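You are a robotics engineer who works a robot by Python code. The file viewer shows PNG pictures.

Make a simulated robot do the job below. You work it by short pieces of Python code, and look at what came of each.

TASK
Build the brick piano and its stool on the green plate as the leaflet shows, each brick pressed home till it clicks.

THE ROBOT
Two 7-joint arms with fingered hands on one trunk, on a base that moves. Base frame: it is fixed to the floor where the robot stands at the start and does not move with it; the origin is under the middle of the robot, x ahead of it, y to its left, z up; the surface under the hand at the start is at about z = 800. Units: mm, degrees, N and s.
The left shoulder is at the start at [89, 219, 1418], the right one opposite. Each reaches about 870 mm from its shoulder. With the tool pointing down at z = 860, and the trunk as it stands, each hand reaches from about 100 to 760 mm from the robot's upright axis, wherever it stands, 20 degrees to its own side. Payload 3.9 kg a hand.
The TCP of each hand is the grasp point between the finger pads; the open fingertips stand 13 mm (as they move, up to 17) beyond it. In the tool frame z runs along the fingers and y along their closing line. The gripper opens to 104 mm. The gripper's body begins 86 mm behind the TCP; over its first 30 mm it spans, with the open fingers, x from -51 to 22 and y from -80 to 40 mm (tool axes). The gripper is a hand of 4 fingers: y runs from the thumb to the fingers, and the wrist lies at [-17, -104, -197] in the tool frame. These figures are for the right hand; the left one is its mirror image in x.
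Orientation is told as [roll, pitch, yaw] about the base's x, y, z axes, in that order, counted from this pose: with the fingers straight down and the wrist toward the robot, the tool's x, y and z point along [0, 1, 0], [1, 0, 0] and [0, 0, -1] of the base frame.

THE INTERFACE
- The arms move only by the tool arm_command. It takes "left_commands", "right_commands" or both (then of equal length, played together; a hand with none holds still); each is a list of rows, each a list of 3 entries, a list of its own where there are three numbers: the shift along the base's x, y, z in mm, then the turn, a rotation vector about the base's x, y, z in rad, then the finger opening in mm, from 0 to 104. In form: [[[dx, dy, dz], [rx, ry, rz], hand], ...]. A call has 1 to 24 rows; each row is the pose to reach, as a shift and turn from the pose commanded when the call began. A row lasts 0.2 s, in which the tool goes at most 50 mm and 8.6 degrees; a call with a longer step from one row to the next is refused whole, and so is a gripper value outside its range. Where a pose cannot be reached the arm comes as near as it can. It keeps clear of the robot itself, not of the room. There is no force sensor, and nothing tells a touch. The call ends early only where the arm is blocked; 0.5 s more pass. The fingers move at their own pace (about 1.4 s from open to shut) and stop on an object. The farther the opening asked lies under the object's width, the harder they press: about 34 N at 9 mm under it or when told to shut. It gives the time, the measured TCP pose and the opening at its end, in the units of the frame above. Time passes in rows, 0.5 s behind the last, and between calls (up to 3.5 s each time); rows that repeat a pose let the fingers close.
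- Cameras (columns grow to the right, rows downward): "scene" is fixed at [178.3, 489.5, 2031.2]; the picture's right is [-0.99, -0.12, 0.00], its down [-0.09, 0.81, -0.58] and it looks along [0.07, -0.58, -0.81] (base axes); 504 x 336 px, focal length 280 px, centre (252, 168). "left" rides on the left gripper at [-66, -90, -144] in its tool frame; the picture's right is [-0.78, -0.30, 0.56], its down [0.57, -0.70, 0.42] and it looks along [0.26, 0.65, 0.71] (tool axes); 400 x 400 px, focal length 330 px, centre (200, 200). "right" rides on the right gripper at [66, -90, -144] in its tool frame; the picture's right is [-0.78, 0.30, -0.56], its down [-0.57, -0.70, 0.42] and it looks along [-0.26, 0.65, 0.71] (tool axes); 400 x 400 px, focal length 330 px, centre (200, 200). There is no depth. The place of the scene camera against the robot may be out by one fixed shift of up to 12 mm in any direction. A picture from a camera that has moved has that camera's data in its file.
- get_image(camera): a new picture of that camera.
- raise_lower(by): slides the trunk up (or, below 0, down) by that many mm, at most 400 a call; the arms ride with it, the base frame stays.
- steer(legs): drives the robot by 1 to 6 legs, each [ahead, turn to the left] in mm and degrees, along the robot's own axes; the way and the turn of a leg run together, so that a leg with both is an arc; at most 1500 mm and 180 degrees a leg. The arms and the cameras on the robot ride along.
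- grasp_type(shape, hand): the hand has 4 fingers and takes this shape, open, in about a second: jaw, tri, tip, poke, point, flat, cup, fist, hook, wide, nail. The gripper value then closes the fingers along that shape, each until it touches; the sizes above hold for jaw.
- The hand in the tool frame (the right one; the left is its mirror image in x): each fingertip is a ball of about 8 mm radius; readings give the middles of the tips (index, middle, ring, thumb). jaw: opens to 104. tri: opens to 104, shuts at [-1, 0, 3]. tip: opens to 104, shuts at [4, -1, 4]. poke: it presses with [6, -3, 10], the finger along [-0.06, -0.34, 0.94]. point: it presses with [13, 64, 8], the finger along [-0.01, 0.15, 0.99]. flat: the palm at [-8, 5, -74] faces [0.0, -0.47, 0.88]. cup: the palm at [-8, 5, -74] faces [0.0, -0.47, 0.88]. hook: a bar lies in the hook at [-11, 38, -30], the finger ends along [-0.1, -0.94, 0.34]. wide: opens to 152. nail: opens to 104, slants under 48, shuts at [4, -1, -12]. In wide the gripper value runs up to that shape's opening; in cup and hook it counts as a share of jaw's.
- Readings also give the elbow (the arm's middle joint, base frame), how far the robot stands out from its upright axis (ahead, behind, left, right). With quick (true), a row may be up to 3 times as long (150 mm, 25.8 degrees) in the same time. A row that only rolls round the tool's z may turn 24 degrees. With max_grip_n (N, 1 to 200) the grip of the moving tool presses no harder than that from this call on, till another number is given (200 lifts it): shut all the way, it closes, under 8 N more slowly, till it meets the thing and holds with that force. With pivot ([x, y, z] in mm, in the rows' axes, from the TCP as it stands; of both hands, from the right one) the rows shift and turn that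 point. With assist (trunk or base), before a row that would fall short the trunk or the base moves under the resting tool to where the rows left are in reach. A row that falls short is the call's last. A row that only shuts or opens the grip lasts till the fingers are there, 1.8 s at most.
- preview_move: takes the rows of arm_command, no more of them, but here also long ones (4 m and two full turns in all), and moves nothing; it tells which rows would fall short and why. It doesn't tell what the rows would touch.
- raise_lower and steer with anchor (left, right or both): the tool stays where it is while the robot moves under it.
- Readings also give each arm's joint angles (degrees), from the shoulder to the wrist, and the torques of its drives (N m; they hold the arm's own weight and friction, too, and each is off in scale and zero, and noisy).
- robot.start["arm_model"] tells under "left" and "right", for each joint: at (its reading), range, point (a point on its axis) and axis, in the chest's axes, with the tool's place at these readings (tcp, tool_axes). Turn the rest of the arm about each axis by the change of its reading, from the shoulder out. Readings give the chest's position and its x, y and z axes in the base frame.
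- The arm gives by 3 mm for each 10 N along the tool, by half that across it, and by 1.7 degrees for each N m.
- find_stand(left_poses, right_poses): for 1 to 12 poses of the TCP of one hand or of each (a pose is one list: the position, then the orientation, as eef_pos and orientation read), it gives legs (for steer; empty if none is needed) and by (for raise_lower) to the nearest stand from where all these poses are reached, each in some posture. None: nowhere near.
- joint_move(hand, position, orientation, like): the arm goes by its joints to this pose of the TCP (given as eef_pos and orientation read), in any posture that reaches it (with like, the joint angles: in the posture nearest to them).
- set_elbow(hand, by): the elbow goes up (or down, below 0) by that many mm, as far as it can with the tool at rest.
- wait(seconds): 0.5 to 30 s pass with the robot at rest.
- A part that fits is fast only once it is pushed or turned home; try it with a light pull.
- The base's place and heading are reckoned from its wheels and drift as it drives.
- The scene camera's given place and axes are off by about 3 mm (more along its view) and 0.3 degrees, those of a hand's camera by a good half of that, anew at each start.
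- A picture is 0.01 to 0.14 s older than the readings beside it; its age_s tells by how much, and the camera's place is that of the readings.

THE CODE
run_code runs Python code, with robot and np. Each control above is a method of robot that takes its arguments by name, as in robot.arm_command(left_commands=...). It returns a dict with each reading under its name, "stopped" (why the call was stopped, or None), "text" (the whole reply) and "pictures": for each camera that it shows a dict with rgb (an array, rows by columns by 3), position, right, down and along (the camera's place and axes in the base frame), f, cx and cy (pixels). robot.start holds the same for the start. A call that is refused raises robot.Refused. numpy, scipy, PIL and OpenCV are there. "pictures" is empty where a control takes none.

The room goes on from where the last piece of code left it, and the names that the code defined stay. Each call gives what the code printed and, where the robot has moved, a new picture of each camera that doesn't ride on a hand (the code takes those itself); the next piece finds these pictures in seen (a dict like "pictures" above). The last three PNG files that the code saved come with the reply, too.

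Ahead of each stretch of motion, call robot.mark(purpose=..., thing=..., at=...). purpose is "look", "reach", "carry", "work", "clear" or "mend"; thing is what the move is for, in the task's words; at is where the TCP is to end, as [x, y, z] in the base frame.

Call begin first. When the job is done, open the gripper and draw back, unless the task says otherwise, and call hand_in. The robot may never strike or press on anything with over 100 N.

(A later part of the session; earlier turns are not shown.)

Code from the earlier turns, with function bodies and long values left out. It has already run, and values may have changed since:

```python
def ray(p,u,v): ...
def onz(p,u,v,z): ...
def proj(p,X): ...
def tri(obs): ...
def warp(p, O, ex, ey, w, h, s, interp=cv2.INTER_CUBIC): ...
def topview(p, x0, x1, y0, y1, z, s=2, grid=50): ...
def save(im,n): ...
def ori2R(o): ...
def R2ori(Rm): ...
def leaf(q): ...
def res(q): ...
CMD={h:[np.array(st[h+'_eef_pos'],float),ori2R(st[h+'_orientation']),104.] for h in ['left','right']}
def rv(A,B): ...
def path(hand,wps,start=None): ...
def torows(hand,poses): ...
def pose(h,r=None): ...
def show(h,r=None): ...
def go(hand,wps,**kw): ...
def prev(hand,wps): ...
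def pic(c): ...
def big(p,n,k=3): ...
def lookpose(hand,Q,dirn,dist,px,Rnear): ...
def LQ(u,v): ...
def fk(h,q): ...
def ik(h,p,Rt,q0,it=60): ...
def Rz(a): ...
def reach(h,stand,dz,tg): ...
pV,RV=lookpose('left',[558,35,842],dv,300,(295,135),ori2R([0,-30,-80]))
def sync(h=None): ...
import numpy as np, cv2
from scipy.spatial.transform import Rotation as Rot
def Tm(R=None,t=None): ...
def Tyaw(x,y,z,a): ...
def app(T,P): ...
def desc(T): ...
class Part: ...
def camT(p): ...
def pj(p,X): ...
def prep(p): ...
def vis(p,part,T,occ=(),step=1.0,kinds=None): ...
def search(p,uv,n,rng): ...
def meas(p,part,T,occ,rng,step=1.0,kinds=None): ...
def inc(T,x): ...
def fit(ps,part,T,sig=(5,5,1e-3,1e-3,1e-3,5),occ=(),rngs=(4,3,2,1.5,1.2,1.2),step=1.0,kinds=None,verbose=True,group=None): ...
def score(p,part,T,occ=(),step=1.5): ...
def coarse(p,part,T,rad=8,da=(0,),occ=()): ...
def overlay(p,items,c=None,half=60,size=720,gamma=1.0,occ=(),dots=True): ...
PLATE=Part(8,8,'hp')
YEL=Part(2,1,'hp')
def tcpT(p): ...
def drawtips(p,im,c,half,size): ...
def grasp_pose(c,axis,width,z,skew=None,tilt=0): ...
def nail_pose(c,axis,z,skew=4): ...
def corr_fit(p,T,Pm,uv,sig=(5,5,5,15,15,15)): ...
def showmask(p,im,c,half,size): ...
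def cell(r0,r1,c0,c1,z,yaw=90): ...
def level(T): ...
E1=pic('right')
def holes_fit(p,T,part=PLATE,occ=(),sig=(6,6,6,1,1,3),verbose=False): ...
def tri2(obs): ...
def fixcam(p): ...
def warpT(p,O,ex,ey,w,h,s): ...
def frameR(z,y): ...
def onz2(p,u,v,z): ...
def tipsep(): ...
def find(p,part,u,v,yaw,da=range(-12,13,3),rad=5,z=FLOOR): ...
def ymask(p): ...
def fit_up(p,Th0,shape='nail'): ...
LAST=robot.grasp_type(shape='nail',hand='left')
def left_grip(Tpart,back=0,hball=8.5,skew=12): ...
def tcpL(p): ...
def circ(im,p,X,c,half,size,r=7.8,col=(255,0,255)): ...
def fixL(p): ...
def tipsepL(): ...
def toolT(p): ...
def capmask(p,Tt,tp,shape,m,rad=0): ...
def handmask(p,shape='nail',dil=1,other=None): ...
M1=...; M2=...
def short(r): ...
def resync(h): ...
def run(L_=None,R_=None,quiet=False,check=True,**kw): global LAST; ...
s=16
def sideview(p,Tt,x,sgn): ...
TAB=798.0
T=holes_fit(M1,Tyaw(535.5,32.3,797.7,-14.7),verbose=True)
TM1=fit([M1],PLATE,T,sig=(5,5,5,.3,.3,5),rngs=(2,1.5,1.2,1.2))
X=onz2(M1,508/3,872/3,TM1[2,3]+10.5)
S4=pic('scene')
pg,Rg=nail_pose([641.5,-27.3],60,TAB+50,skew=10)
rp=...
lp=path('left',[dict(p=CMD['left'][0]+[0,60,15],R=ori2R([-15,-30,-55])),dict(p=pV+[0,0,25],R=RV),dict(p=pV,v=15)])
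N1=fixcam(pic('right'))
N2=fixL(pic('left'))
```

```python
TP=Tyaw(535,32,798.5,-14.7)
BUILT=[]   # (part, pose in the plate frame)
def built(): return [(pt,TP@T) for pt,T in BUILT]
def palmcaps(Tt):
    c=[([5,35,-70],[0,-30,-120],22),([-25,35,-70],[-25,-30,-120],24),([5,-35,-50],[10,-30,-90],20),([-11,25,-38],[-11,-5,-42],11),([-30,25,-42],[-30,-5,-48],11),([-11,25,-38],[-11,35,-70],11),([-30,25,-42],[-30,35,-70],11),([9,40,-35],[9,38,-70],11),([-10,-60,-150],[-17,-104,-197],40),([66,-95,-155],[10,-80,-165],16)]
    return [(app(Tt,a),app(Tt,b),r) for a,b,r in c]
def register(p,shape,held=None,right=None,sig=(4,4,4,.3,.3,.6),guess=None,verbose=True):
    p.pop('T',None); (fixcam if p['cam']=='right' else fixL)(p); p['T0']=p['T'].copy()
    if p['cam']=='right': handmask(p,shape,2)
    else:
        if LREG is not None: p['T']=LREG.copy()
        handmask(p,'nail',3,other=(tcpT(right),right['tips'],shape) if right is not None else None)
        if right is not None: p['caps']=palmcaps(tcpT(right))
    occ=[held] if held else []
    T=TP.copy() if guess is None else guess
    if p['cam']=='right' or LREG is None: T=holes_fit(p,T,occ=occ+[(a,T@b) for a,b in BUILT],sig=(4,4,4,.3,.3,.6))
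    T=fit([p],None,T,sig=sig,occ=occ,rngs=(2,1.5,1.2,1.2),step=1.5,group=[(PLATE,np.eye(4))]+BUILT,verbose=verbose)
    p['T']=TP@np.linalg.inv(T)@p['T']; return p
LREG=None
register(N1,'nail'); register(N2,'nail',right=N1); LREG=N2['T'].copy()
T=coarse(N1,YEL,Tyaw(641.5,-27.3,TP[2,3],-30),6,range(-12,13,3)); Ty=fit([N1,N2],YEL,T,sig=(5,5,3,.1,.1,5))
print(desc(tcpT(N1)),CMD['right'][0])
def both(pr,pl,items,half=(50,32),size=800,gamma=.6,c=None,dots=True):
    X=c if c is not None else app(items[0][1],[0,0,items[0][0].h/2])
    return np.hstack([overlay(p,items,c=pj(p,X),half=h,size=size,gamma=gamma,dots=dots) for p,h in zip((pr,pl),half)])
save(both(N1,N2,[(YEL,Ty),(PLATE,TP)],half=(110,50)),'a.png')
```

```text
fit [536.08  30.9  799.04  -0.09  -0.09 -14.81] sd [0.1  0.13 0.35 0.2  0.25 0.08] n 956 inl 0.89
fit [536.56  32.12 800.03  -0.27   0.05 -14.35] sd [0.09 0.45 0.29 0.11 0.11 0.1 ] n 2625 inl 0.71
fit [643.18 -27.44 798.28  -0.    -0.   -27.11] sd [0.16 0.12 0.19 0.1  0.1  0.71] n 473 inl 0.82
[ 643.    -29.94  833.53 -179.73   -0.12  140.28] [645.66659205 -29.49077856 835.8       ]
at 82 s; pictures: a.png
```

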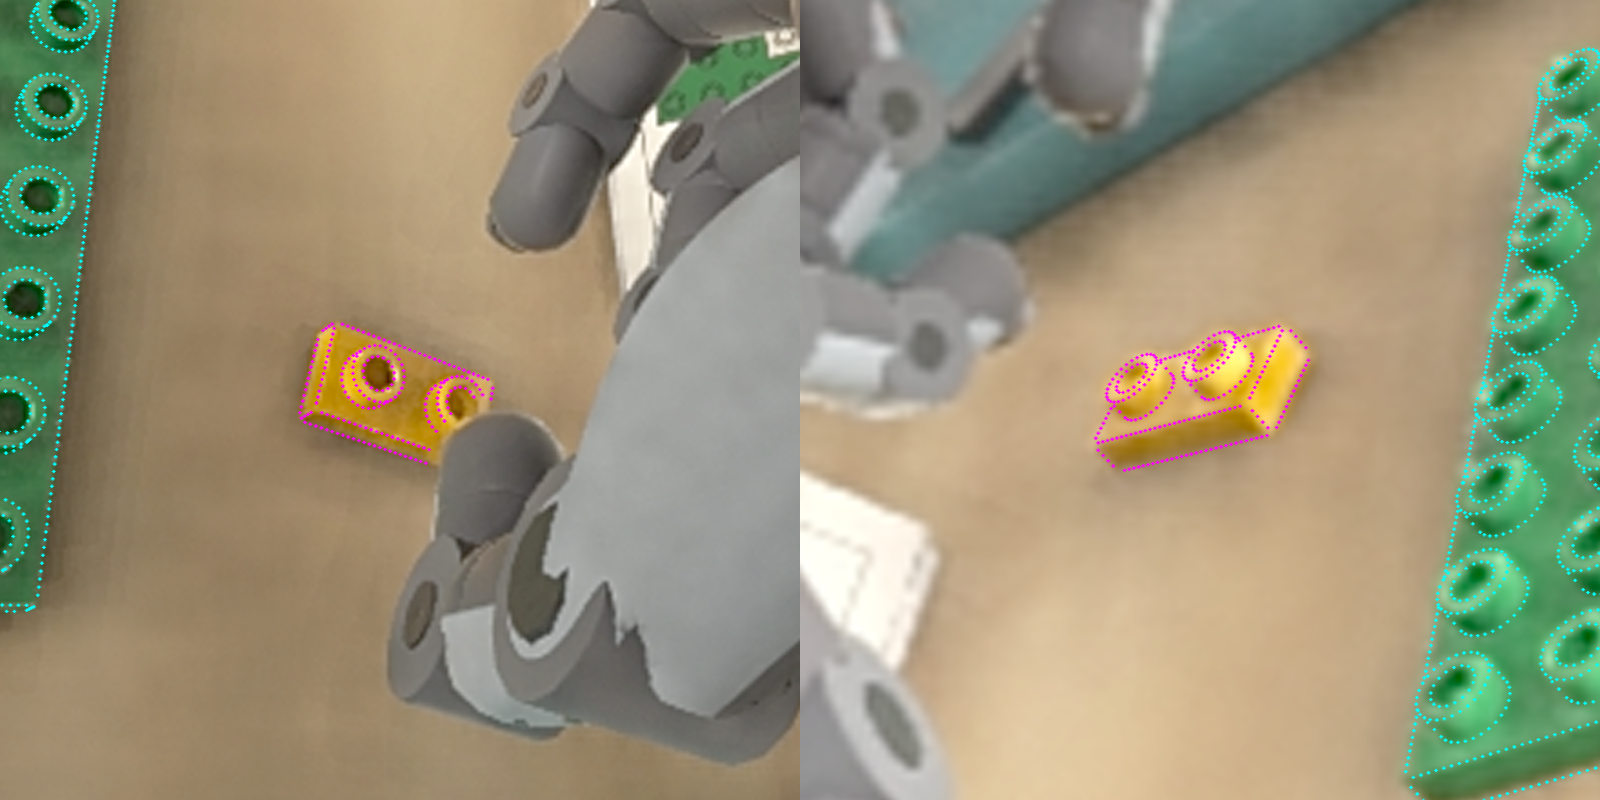

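```python
def cmd_for(Tdes,p):
    """command that brings the tool (as seen in registered picture p) to Tdes"""
    Ta=tcpT(p); cp,cR,_=p['cmd']
    return cp+(Tdes[:3,3]-Ta[:3,3]), Tdes[:3,:3]@Ta[:3,:3].T@cR
def inhand(x,y,z,yaw): return Tm(Rot.from_euler('xyz',[180,0,yaw],degrees=True).as_matrix(),[x,y,z])
Ty=Tyaw(643.2,-27.4,798.4,-27.1+180)
Thd=inhand(4,-1.6,-2.8,-11)
Tg=Ty@np.linalg.inv(Thd); pg,Rg=cmd_for(Tg,N1); print(pg,R2ori(Rg))
TGT=TP@cell(3,3,3,4,6.4,90)
Tt=Tyaw(0,0,10,0)@TGT@np.linalg.inv(Thd); print(Tt[:3,3],R2ori(Tt[:3,:3]))
ps=path('right',[dict(p=pg,R=Rg,v=20),dict(p=pg+[0,0,22],v=11),dict(p=Tt[:3,3]+[0,0,4],R=Tt[:3,:3],om=8.4),dict(p=Tt[:3,3]-[0,0,10])])
print(len(ps),robot.preview_move(right_commands=torows('right',ps))['text'])
```

```text
[650.0023016  -28.15618248 797.87320383] [-0.11653674 -0.27342866 51.62378545]
[542.44522892  25.67177382 812.1       ] [ -0.    0.  -25.7]
15 every row is in reach
right fingertips at the last pose, as now bent (base frame): [[564.0, 25.0, 813.0], [535.0, 17.0, 848.0], [523.0, 2.0, 856.0], [523.0, 36.0, 815.0]]
at 82 s; pictures: scene
```

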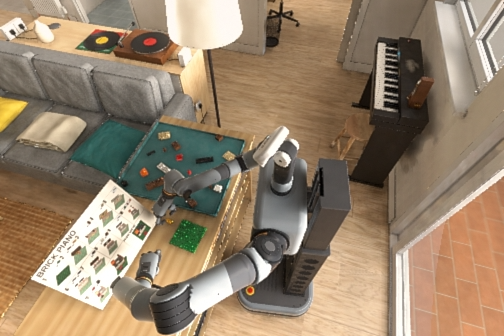

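```python
robot.mark(purpose='reach',thing='yellow 1x2 plate',at=[float(x) for x in pg])
go('right',[dict(p=pg+[0,0,10],R=Rg,v=15,w=24),dict(p=pg-[0,0,0.5],v=6)])
def look(shape='nail',held=None,verbose=False):
    global LREG
    pr=register(pic('right'),shape,held=held,verbose=verbose); pl=register(pic('left'),shape,held=held,right=pr,sig=(1,1,1,.1,.1,.15),verbose=verbose); LREG=pl['T'].copy()
    print('tool',desc(tcpT(pr)),'cmd-act',(CMD['right'][0]-tcpT(pr)[:3,3]).round(1)); return pr,pl
O1,O2=look()
T=fit([O1,O2],YEL,Ty,sig=(3,3,1,.1,.1,3)); print('in hand',desc(np.linalg.inv(tcpT(O1))@T),LAST['right_joint torques'])
save(both(O1,O2,[(YEL,T)],half=(55,35)),'a.png')
```

```text
right t 83.1 pos [649.6 -29.1 796.6] ori [-0.4, 0.0, 51.6] w 24.2 | err [-0.4 -0.9 -0.8] [-0.4 -0.1 -0. ] stop None
tool [647.33 -28.19 796.18 179.88   0.2  141.86] cmd-act [2.7 0.  1.2]
fit [643.83 -27.74 798.11   0.    -0.   153.51] sd [0.21 0.12 0.24 0.1  0.1  0.66] n 346 inl 0.79
in hand [   3.03   -1.8    -1.94 -179.92    0.22  -11.65] [11.98, 1.15, 4.74, 7.05, -0.62, 0.65, -0.13]
at 83 s; pictures: scene, a.png
```

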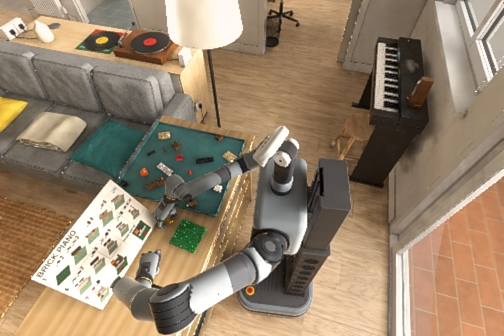

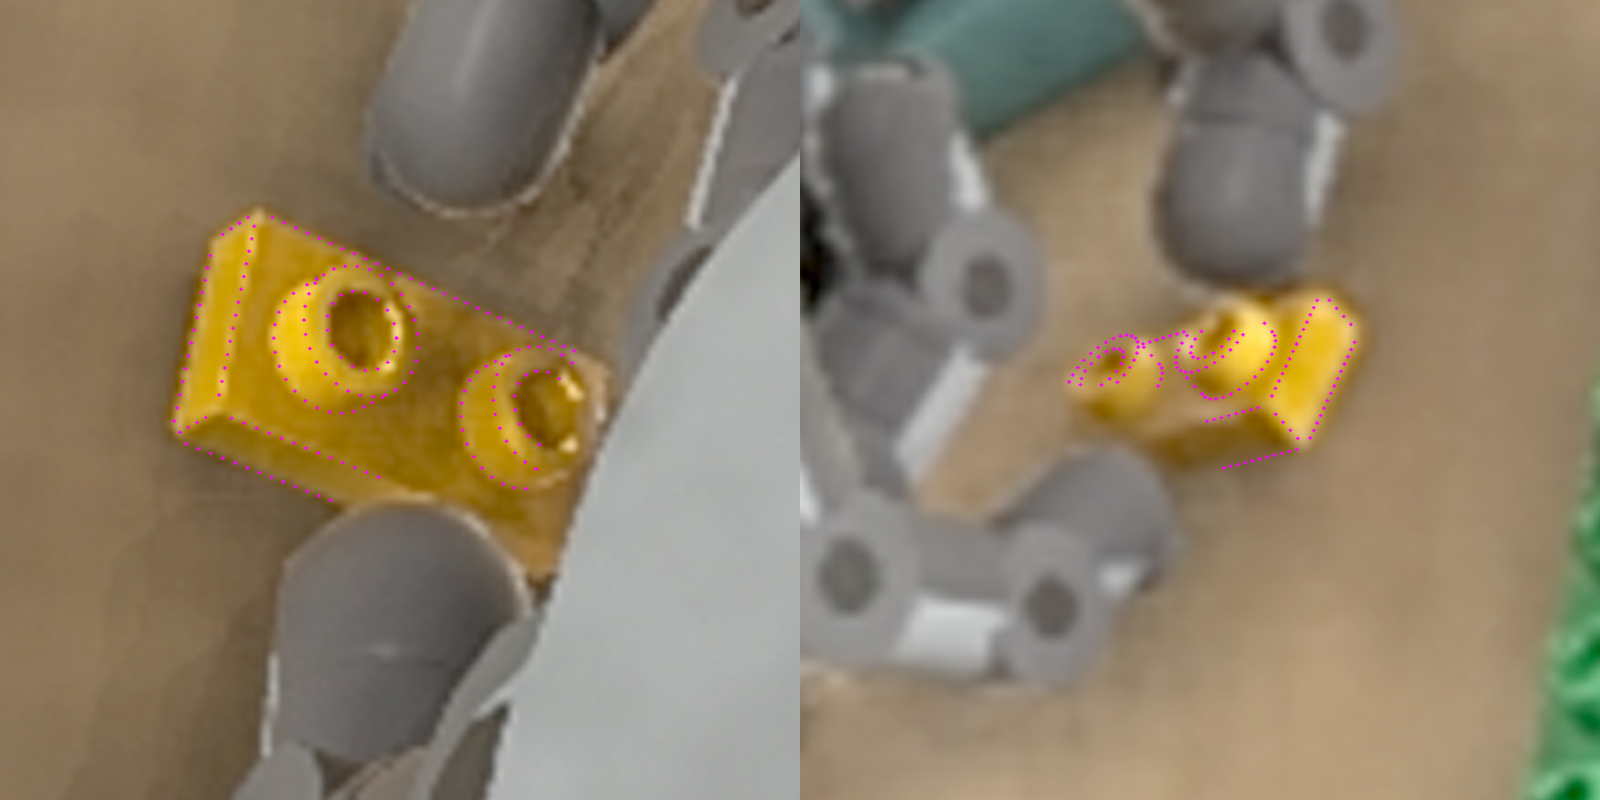

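```python
go('right',[dict(p=CMD['right'][0]+[0,0,-0.5],w=0,wnow=True),dict(w=0),dict(n=3)],max_grip_n=8); print(tipsep())
O3,O4=look()
T=fit([O3,O4],YEL,T,sig=(3,3,2,5,5,5),rngs=(4,3,2,1.5,1.2)); Th=np.linalg.inv(tcpT(O3))@T; print('in hand',desc(Th))
save(both(O3,O4,[(YEL,T)],half=(45,28)),'a.png')
```

```text
right t 85.2 pos [650.  -28.9 796.6] ori [-0.4, 0.0, 51.6] w 9.6 | err [-0.  -0.7 -0.3] [-0.4 -0.1 -0. ] stop None
(array([  9. ,  10.1, -12.1]), array([ -0.6, -15.6, -12.9]), np.float64(27.4), array([-11.1,  -2.7, -55.2]))
tool [647.8  -27.47 795.36 179.84   0.2  141.7 ] cmd-act [ 2.2 -0.7  1.5]
fit [642.91 -27.62 798.03  -1.    -1.47 155.49] sd [0.37 0.35 0.56 1.77 1.6  1.03] n 201 inl 0.73
in hand [  3.73  -3.14  -2.7  179.1    1.7  -13.78]
at 85 s; pictures: scene, a.png
```

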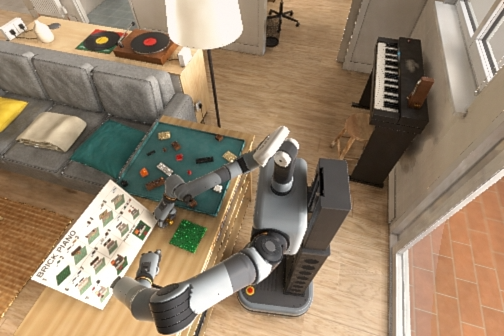

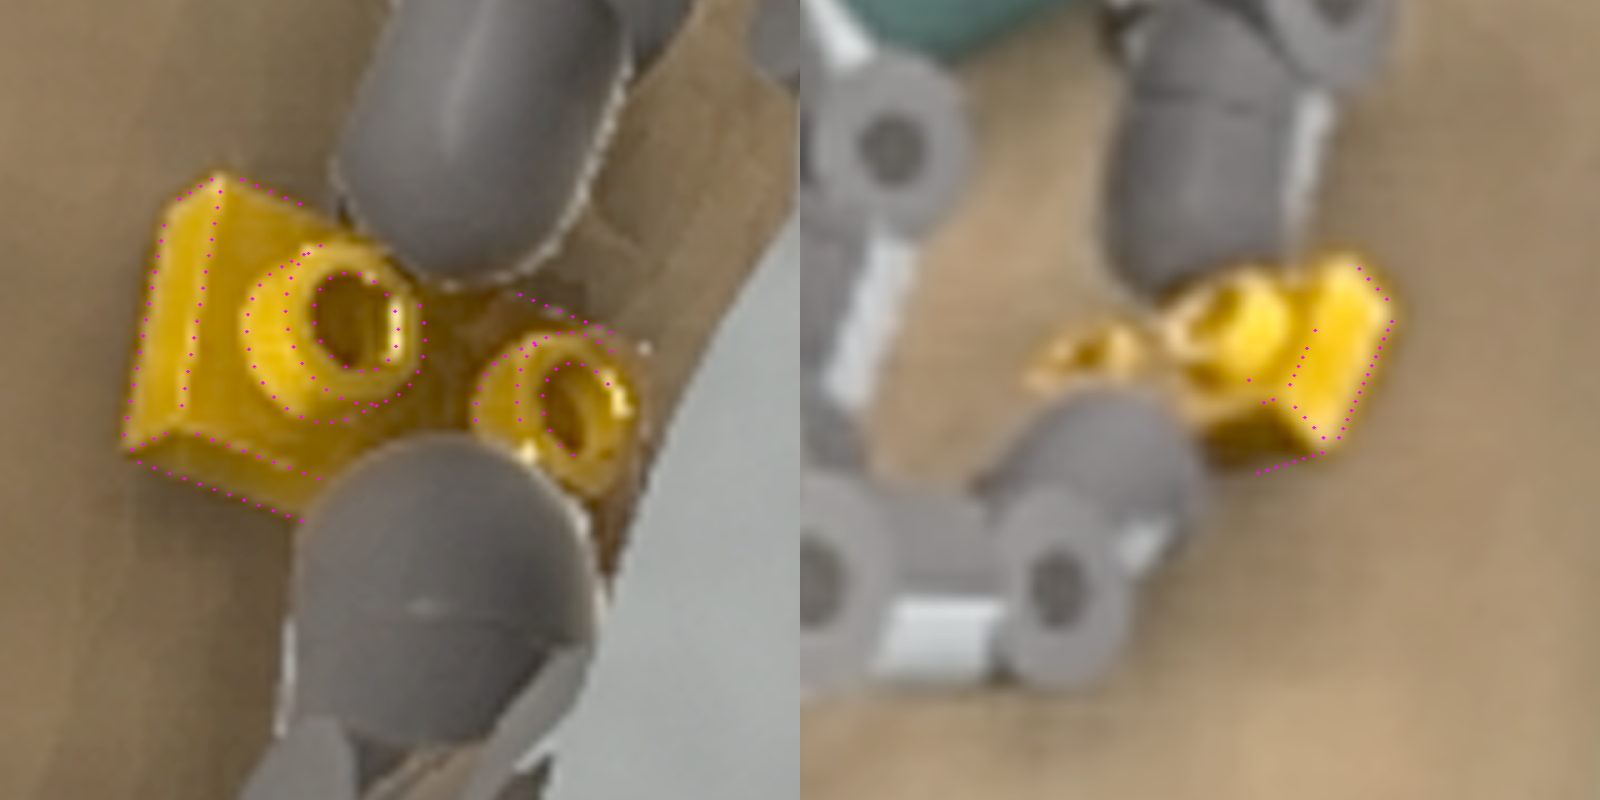

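```python
def smooth(hand,ps,start=None):
    p0,Ra,w0=start or CMD[hand]
    V=np.array([np.r_[p-p0,rv(Ra,Rm)] for p,Rm,w in ps]); V=np.vstack([np.zeros((2,6)),V,V[-1:],V[-1:]])
    V=.2*V[:-2]+.6*V[1:-1]+.2*V[2:]; V=V[1:]; ws=[w for _,_,w in ps]+[ps[-1][2]]
    return [(p0+v[:3],Rot.from_rotvec(v[3:]).as_matrix()@Ra,w) for v,w in zip(V,ws)]
def flow(wps,hand='right',**kw):
    ps=smooth(hand,path(hand,wps)); return run(None,ps,**kw) if hand=='right' else run(ps,None,**kw)
Th=inhand(3.7,-3.1,-2.7,-13.8)
Tt=Tyaw(0,0,11,0)@TGT@np.linalg.inv(Th); pt_,Rt_=Tt[:3,3]+[2,0,2],Tt[:3,:3]
robot.mark(purpose='carry',thing='yellow 1x2 plate',at=[float(x) for x in pt_])
p0,Ra,_=CMD['right']; r=rv(Ra,Rt_)
flow([dict(p=p0+[0,0,20],R=Rot.from_rotvec(r*.1).as_matrix()@Ra,n=2),dict(p=pt_+[5,-3,5],R=Rot.from_rotvec(r*.92).as_matrix()@Ra,om=8.4),dict(p=pt_,R=Rt_,om=8.4)])
print(tipsep(),LAST['right_joint angles'])
O5,O6=look(held=(YEL,Tyaw(0,0,11,0)@TGT))
T=tcpT(O5)@Th
save(both(O5,O6,[(YEL,T)],half=(45,28)),'a.png')
```

```text
right t 87.9 pos [543.3  24.5 815. ] ori [-0.1, 0.4, -28.2] w 9.2 | err [-2.4 -0.7 -0.2] [0.1 0.4 0.3] stop None
(array([  9. ,  10.1, -12.1]), array([ -0.6, -15.6, -12.9]), np.float64(27.4), array([-10.6,  -2.5, -57. ])) [17.8, 5.1, -58.6, 104.9, -20.2, -108.4, 84.1]
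tool [ 543.11   25.59  814.51 -179.38    0.46   61.65] cmd-act [ 2.6 -0.4  0.7]
at 88 s; pictures: scene, a.png
```

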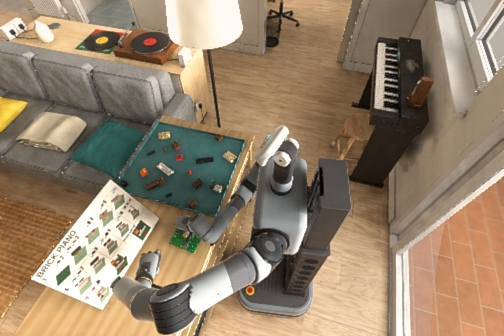

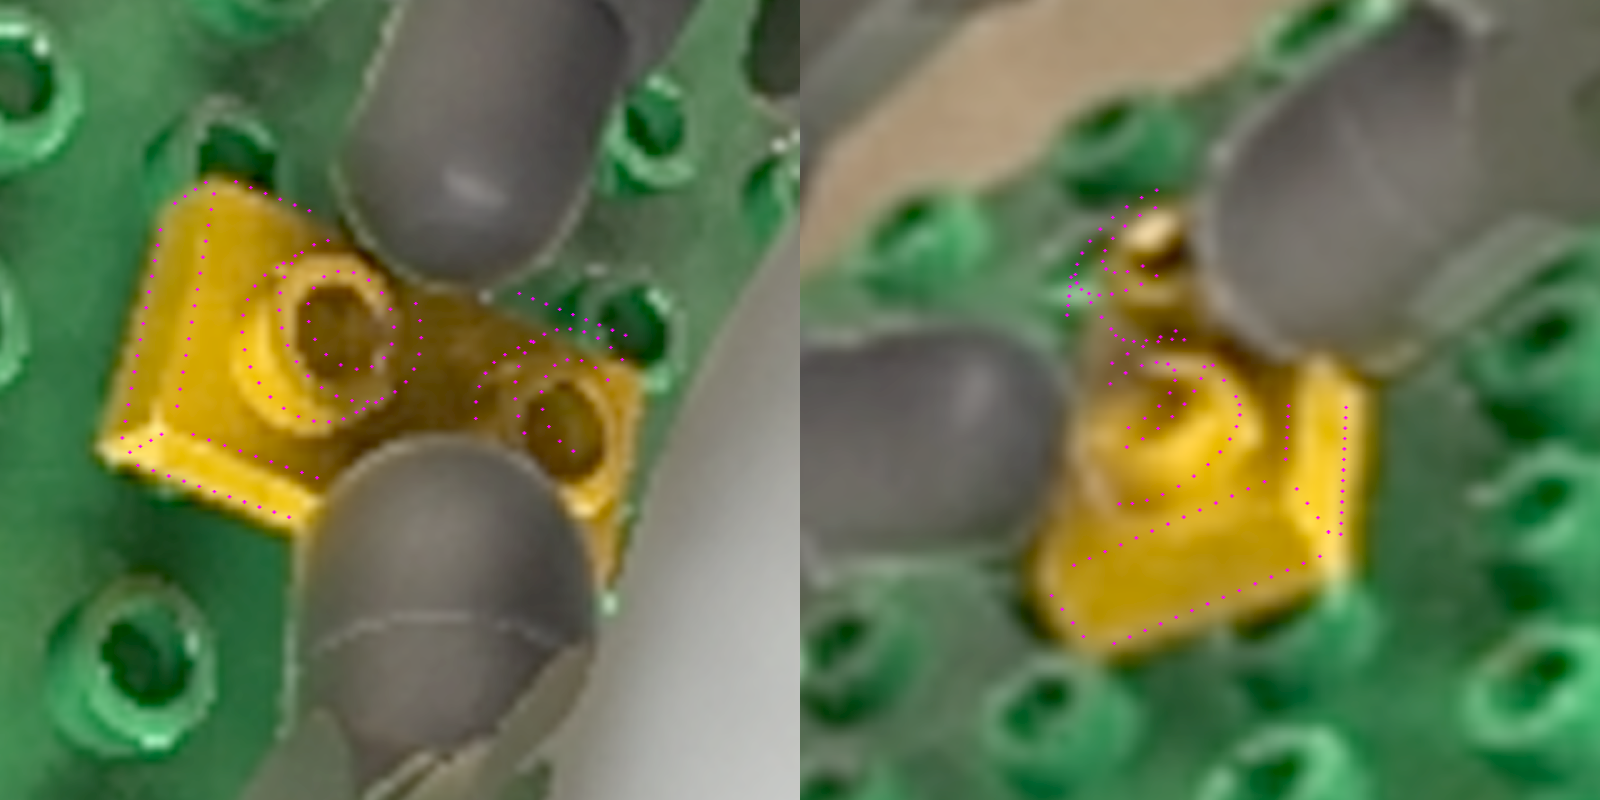

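```python
def mfit(ps,part,T,sig=(3,3,3,6,6,5),n=10,spread=(1,1,1.5,3,3,2),occ=(),seed=0):
    rg=np.random.default_rng(seed); best=(-1,T)
    for i in range(n):
        T0=T if i==0 else inc(T,rg.normal(size=6)*spread)
        T1=fit(ps,part,T0,sig=sig,rngs=(3,2,1.5),occ=occ,step=1.3,verbose=False)
        s=sum(score(p,part,T1,occ,1.0)*(1 if p['cam']=='right' else .6) for p in ps)
        if s>best[0]: best=(s,T1)
    print('score %.2f'%best[0],end=' '); return fit(ps,part,best[1],sig=sig,rngs=(1.5,1.2,1.2),occ=occ)
def rel(T,TGT):
    d=desc(np.linalg.inv(TP)@T); t=desc(np.linalg.inv(TP)@TGT); r=np.degrees(TP[:3,:3].T@rv(TGT[:3,:3],T[:3,:3]))
    print('off target: back %.2f left %.2f up %.2f | rot about back %.1f left %.1f up %.1f'%(*(d[:3]-t[:3]),*r))
handmask(O5,'nail',0); O6['caps']=[]; handmask(O6,'nail',0,other=(tcpT(O5),O5['tips'],'nail'))
T=mfit([O5,O6],YEL,tcpT(O5)@inc(Th,np.array([0,0,1.3,0,0,0]))); Th2=np.linalg.inv(tcpT(O5))@T; print(desc(Th2)); rel(T,TGT)
save(both(O5,O6,[(YEL,T),(PLATE,TP)],half=(45,28)),'a.png')
```

```text
score 0.96 fit [541.94  30.45 815.92  -2.33   0.49  71.42] sd [0.25 0.32 0.36 1.08 1.34 0.82] n 397 inl 0.81
[  3.71  -3.35  -1.4  176.97  -0.14  -9.76]
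off target: back -0.89 left 0.26 up 11.02 | rot about back -0.6 left -2.3 up -3.9
at 88 s; pictures: a.png
```

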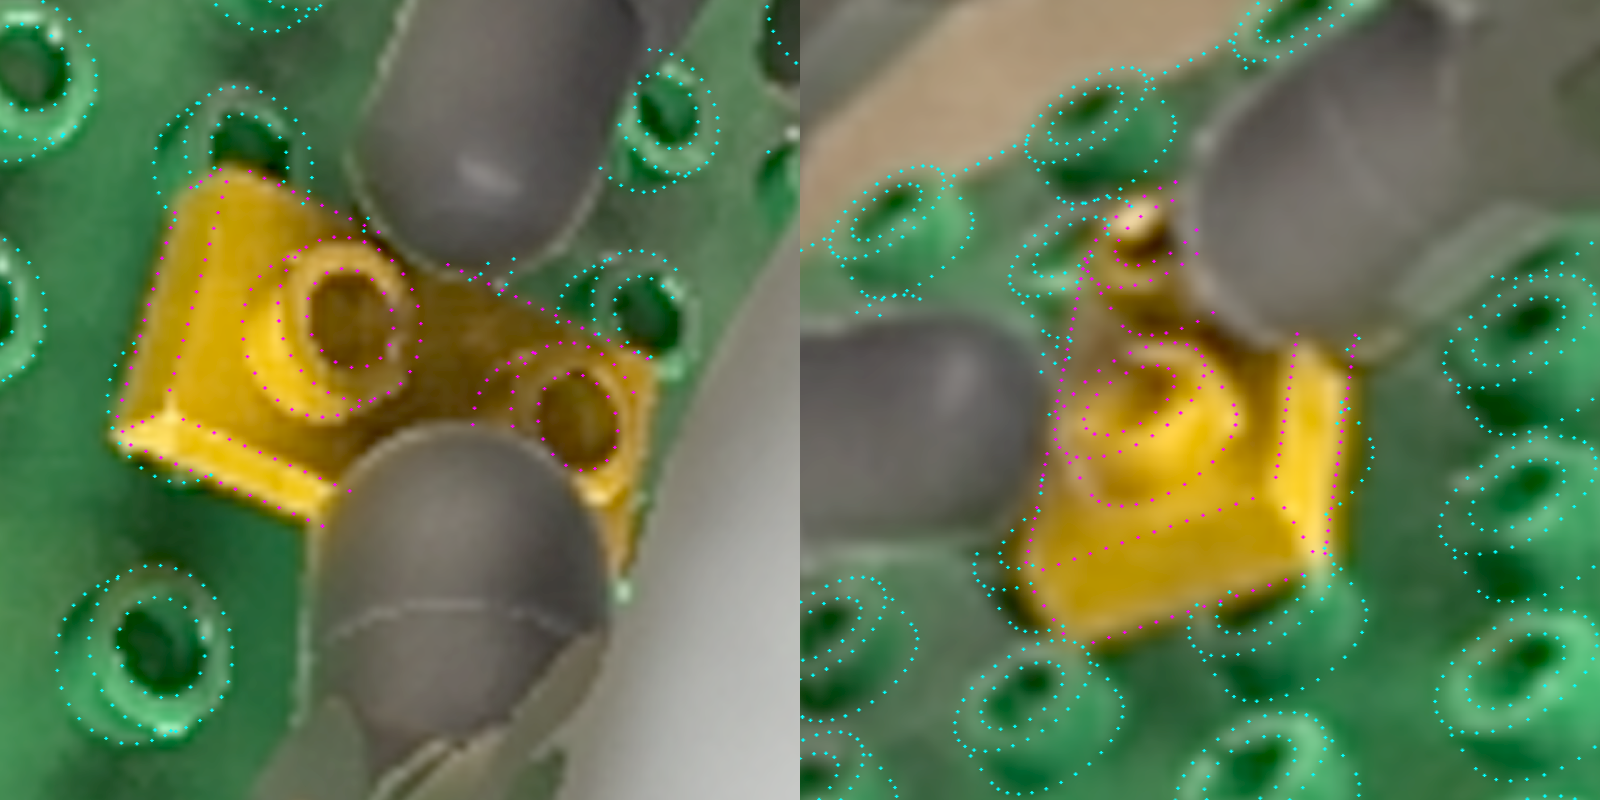

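```python
def correct(T,Tdes,p,tilt=0.0,**kw):
    """move so that the part at T (seen in p) comes to Tdes; tilt: share of the tilt error to undo"""
    r=rv(T[:3,:3],Tdes[:3,:3]); r[:2]*=tilt; D=Rot.from_rotvec(r).as_matrix(); Ta=tcpT(p)
    pn=Tdes[:3,3]+D@(Ta[:3,3]-T[:3,3]); cp,cR,_=p['cmd']
    return dict(p=cp+pn-Ta[:3,3],R=D@cR,**kw)
def up(T,z): return Tyaw(0,0,z,0)@T
def see(part,Th,TGT,shape='nail',half=(45,28),n=6,name='a.png',sig=(3,3,3,6,6,5),guess=None):
    pr=pic('right'); fixcam(pr); T0=tcpT(pr)@Th if guess is None else guess
    global LREG
    register(pr,shape,held=(part,T0),verbose=False); T0=tcpT(pr)@Th if guess is None else guess
    pl=register(pic('left'),shape,held=(part,T0),right=pr,sig=(1,1,1,.1,.1,.15),verbose=False); LREG=pl['T'].copy()
    handmask(pr,shape,0); handmask(pl,'nail',0,other=(tcpT(pr),pr['tips'],shape))
    T=mfit([pr,pl],part,T0,n=n,occ=built(),sig=sig); Th2=np.linalg.inv(tcpT(pr))@T
    print('in hand',desc(Th2),'cmd-act',(CMD['right'][0]-tcpT(pr)[:3,3]).round(1)); rel(T,TGT)
    save(both(pr,pl,[(part,T)]+built()+[(PLATE,TP)],half=half),name); return pr,pl,T,Th2
wp=correct(T,up(TGT,5.2),O5,0.5,n=2)
go('right',[wp]); print(tipsep())
pr,pl,T,Th=see(YEL,Th2,TGT)
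```

```text
right t 88.8 pos [546.7  24.3 808.9] ori [0.0, 1.3, -24.6] w 9.2 | err [-0.1 -0.6 -0.4] [0.  0.1 0. ] stop None
(array([  9. ,  10.1, -12.1]), array([ -0.6, -15.6, -12.9]), np.float64(27.4), array([-10.6,  -2.5, -57. ]))
score 0.95 fit [542.5   29.65 809.    -1.84  -0.31  75.11] sd [0.26 0.29 0.37 1.1  1.37 0.81] n 403 inl 0.81
in hand [  3.77  -3.52  -1.64 177.32  -0.36  -9.57] cmd-act [2.7 0.1 2. ]
off target: back -0.15 left -0.37 up 4.10 | rot about back 0.3 left -1.8 up -0.2
at 89 s; pictures: scene, a.png
```

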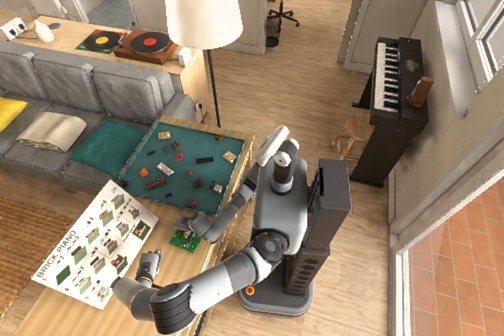

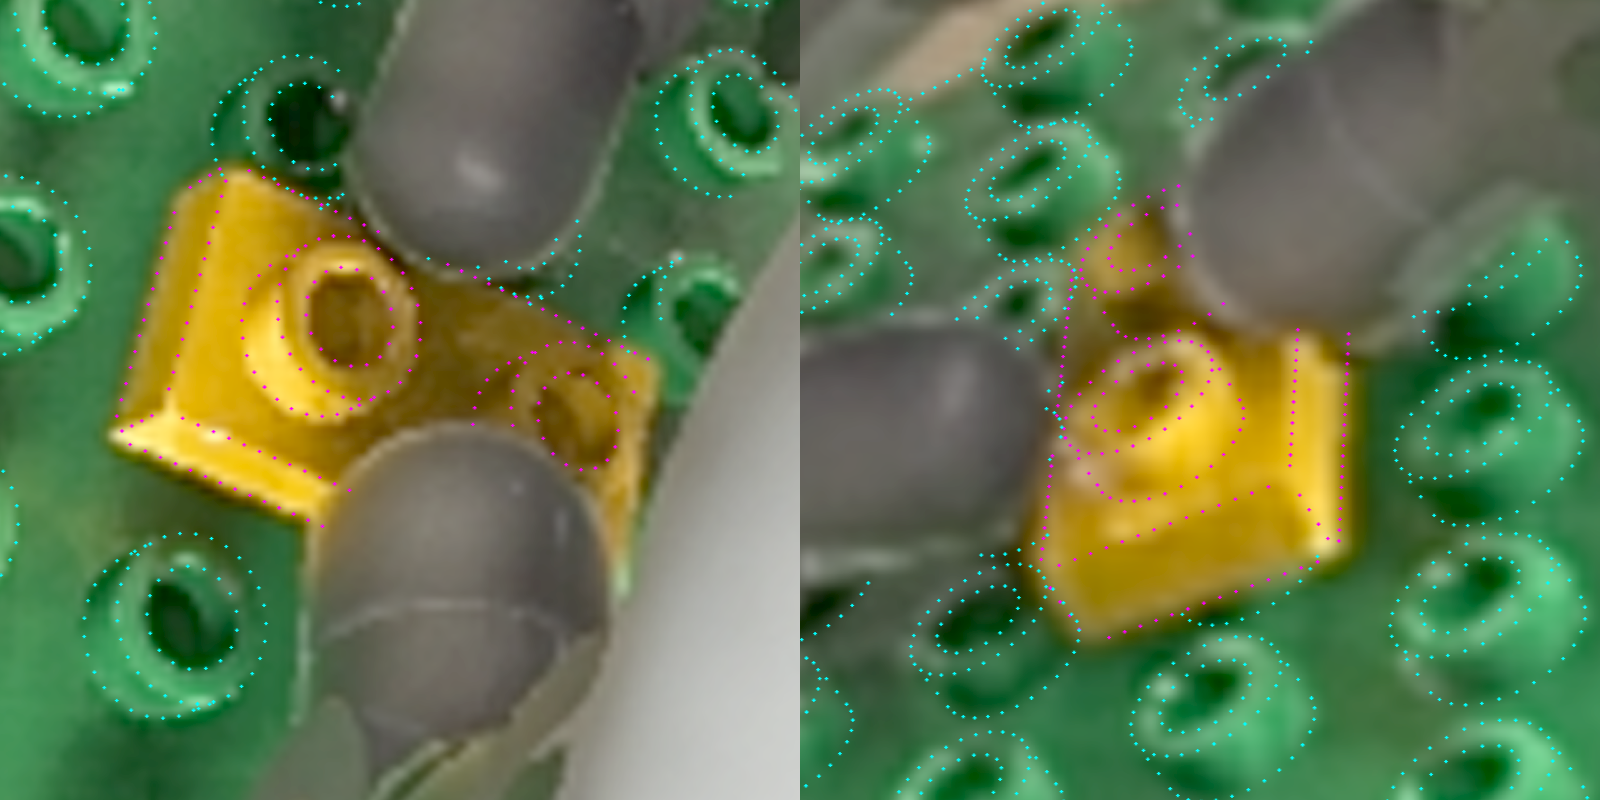

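```python
robot.mark(purpose='work',thing='yellow 1x2 plate',at=[547,25,804])
go('right',[correct(T,up(TGT,0),pr,0,n=2)]); print(tipsep(),LAST['right_joint torques'])
pr,pl,T,Th=see(YEL,Th,TGT)
```

```text
right t 89.4 pos [545.9  25.4 806.3] ori [0.0, 1.2, -24.6] w 9.3 | err [-1.1  0.2  1.1] [-0.   0.  -0.2] stop None
(array([  9. ,  10.1, -12.1]), array([ -0.6, -15.6, -12.9]), np.float64(27.4), array([-10.6,  -2.5, -57. ])) [7.29, -5.18, 1.98, 5.85, -0.77, 0.33, -0.11]
score 0.95 fit [542.6   30.16 807.81  -2.88   0.16  74.78] sd [0.26 0.29 0.36 1.11 1.41 0.8 ] n 396 inl 0.74
in hand [  3.67  -3.76  -2.37 176.5   -0.85  -9.37] cmd-act [ 2.6 -0.1 -0.1]
off target: back -0.18 left 0.15 up 2.91 | rot about back -0.2 left -2.9 up -0.5
at 89 s; pictures: scene, a.png
```

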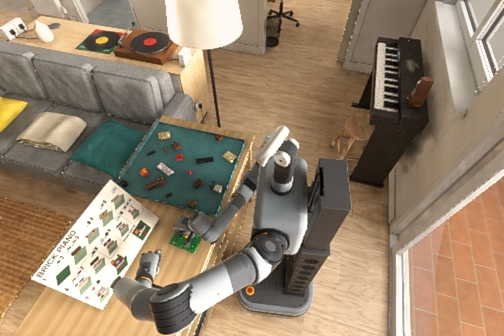

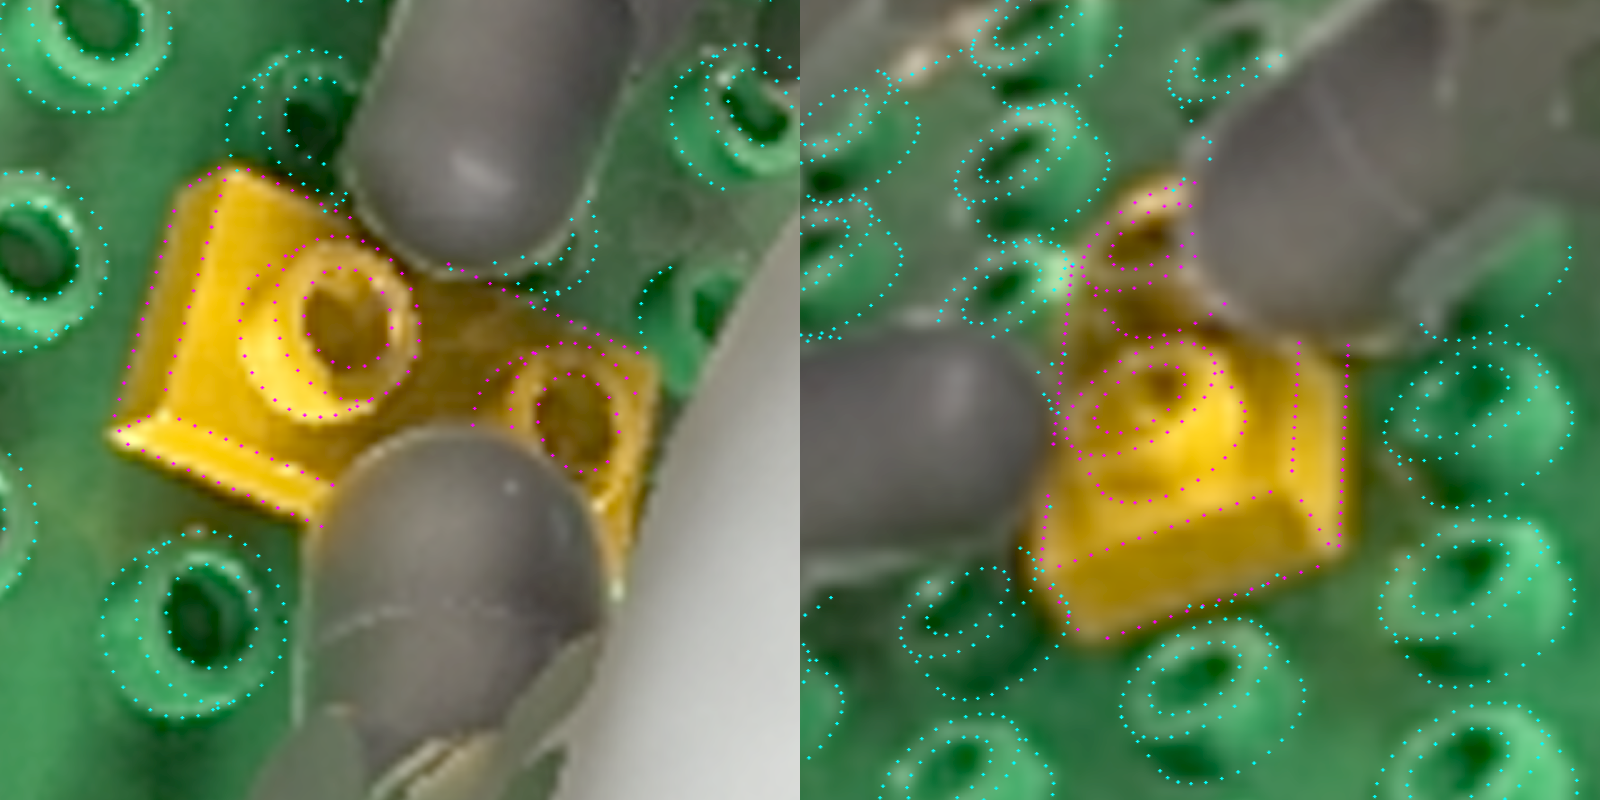

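```python
p0=CMD['right'][0]
go('right',[dict(p=p0+[0,0,1.5],w=22,wnow=True),dict(n=1),dict(p=p0+[0,0,19],v=9)]); print(tipsep())
pr,pl,T,_=see(YEL,None,TGT,guess=up(TGT,2.5))
```

```text
right t 90.6 pos [546.1  24.3 825.1] ori [0.0, 1.3, -24.6] w 22.6 | err [-0.9 -0.9  0.9] [ 0.   0.1 -0.2] stop None
(array([  8.6,  18.8, -12.2]), array([  0. , -20. , -13.1]), np.float64(39.8), array([-10.9,  -3.8, -46.9]))
score 0.96 fit [542.67  30.1  807.79  -0.86   0.25  75.19] sd [0.19 0.27 0.31 0.93 1.3  0.65] n 477 inl 0.80
in hand [  4.05  -3.91  16.23 178.48  -0.64  -9.86] cmd-act [2.4 0.6 0.3]
off target: back -0.10 left 0.10 up 2.89 | rot about back -0.2 left -0.9 up -0.1
at 91 s; pictures: scene, a.png
```

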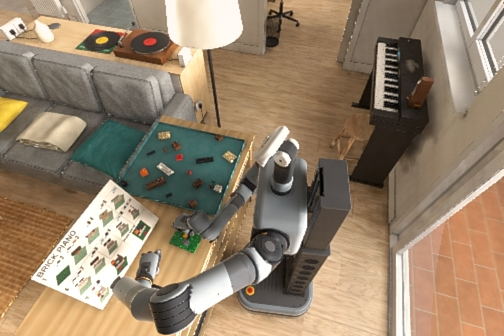

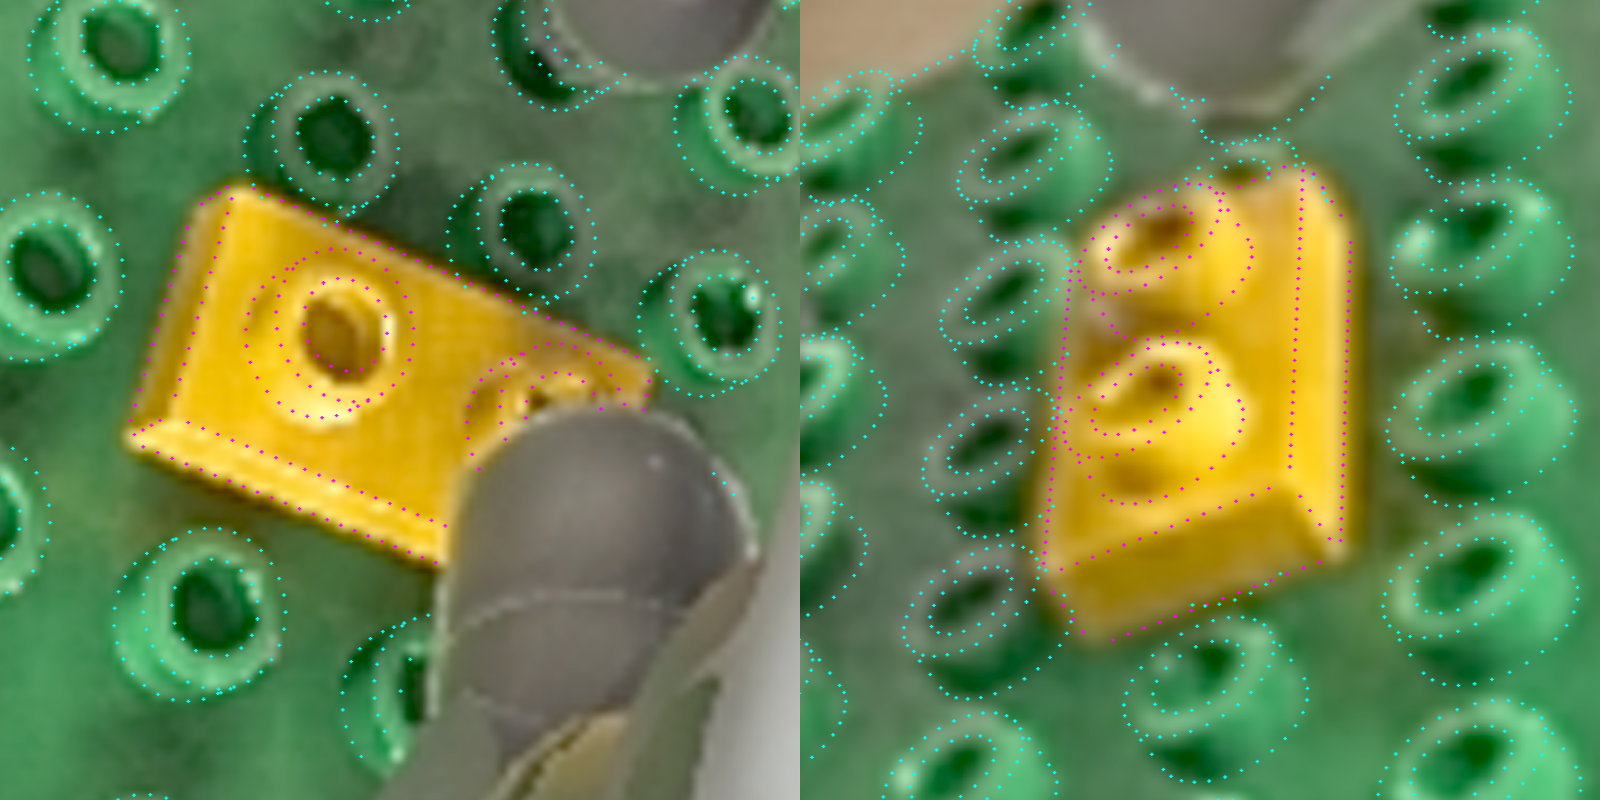

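```python
p0=CMD['right'][0]+CMD['right'][1]@np.array([0.3,-1.2,0])
robot.mark(purpose='work',thing='yellow 1x2 plate',at=[546,25,812])
go('right',[dict(p=p0-[0,0,1],w=2,wnow=True,n=3),dict(p=p0-[0,0,8],n=2),dict(p=np.r_[p0[:2],809.5],n=3)]); print(tipsep(),LAST['right_joint torques'])
pr,pl,T,_=see(YEL,None,TGT,guess=up(TGT,1.4),sig=(1,1,3,3,3,2))
```

```text
right t 93.5 pos [546.5  28.  812.1] ori [0.3, 1.1, -24.6] w 0.1 | err [0.4 2.  2.6] [ 0.2 -0.2 -0.2] stop None
(array([  7.4,   2.7, -12.7]), array([  0.7,  -6.6, -14. ]), np.float64(11.5), array([-11.4,  -3.1, -56.9])) [5.63, -4.21, 0.84, 6.02, -0.59, -0.23, -0.23]
score 0.98 fit [542.8   29.88 805.44   2.66   2.09  75.16] sd [0.29 0.29 0.5  1.4  1.38 0.9 ] n 300 inl 0.83
in hand [   2.45   -2.56    4.57 -178.03   -3.14   -9.7 ] cmd-act [ 1.9 -0.5 -0.4]
off target: back 0.08 left -0.07 up 0.54 | rot about back -2.1 left 2.7 up -0.2
at 93 s; pictures: scene, a.png
```

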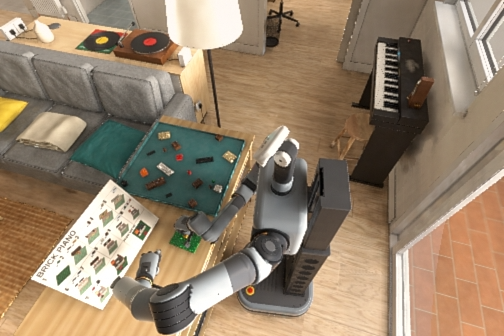

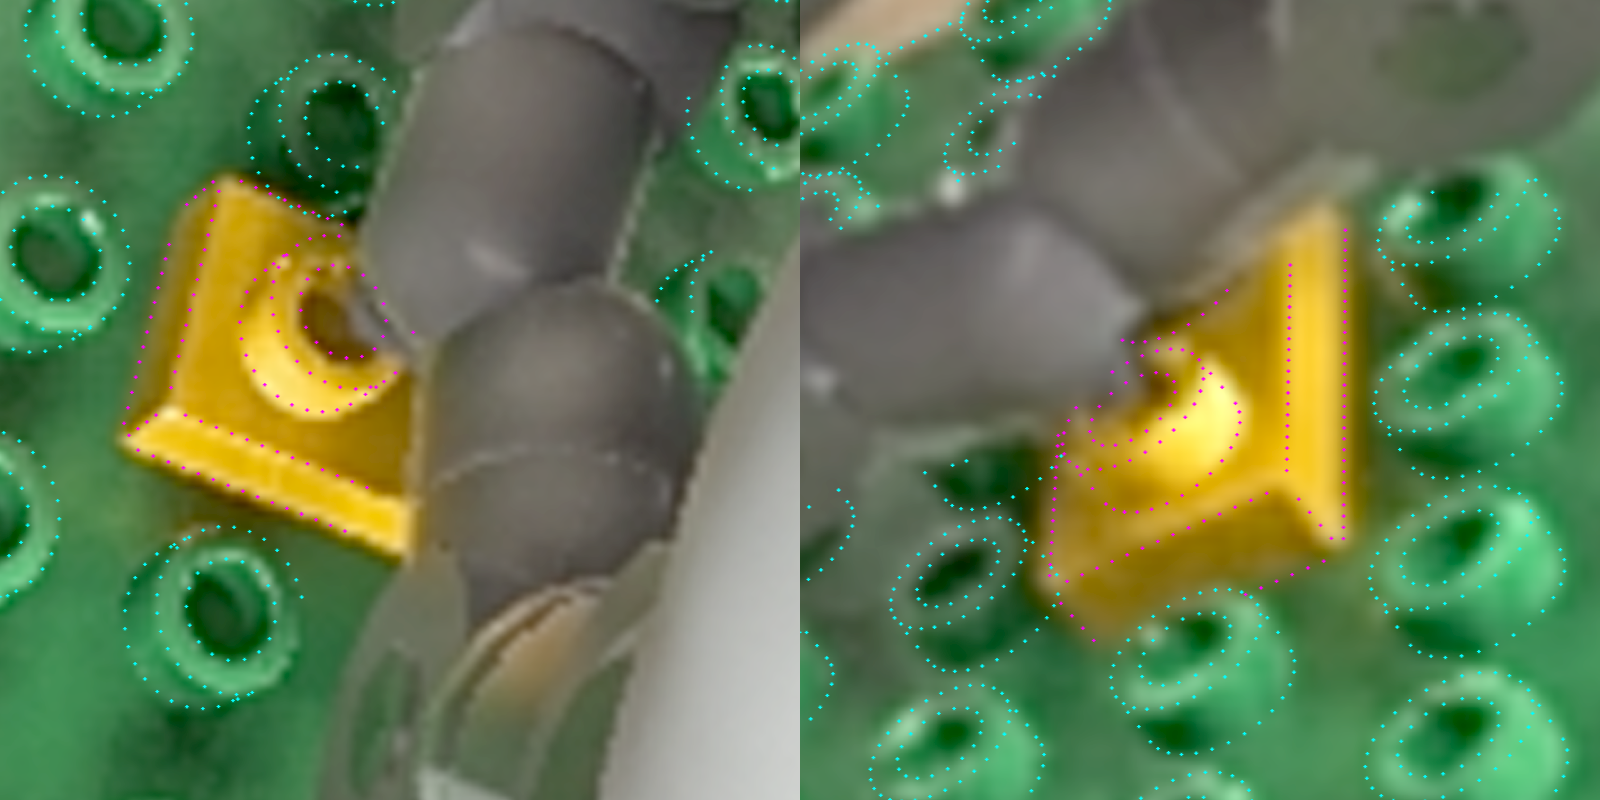

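```python
p1=CMD['right'][0]+[-0.5,-1,-4]
go('right',[dict(p=p1,n=2)]); print(tipsep(),LAST['right_joint torques'])
pr,pl,T,_=see(YEL,None,TGT,guess=up(TGT,0.2),sig=(1,1,3,3,3,2),name='b.png')
robot.mark(purpose='clear',thing='yellow 1x2 plate',at=[548,20,850])
go('right',[dict(p=p1+[3,-5,42],v=22)])
pr,pl,T,_=see(YEL,None,TGT,guess=up(TGT,0.2),sig=(1,1,3,3,3,2))
```

```text
right t 94.2 pos [546.5  26.  810.7] ori [0.3, 1.0, -24.6] w 0.1 | err [0.9 1.  5.2] [ 0.2 -0.3 -0.2] stop None
(array([  6.7,   1.8, -14. ]), array([  0.2,  -7. , -14.3]), np.float64(10.9), array([-11.4,  -3.1, -56.9])) [3.92, -2.34, 1.08, 4.13, 0.0, -0.09, -0.2]
score 0.98 fit [542.72  29.89 805.01   3.88   0.33  74.86] sd [0.29 0.3  0.49 1.34 1.32 0.91] n 312 inl 0.82
in hand [   2.62   -3.13    4.49 -176.85   -0.83   -9.59] cmd-act [ 1.1 -1.2 -3.9]
off target: back 0.01 left -0.08 up 0.11 | rot about back -0.3 left 3.9 up -0.5
right t 95.1 pos [551.   19.7 847.4] ori [0.0, 1.2, -24.6] w 0.1 | err [ 2.4 -0.3 -0.1] [-0.   0.  -0.2] stop None
score 0.97 fit [542.71  29.93 805.41   2.84   1.09  74.92] sd [0.16 0.22 0.3  0.85 1.16 0.55] n 540 inl 0.76
in hand [   6.34   -7.83   41.39 -178.27   -1.12   -9.66] cmd-act [ 0.6 -0.7  0.8]
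off target: back -0.01 left -0.05 up 0.51 | rot about back -1.1 left 2.8 up -0.4
at 95 s; pictures: scene, b.png, a.png
```

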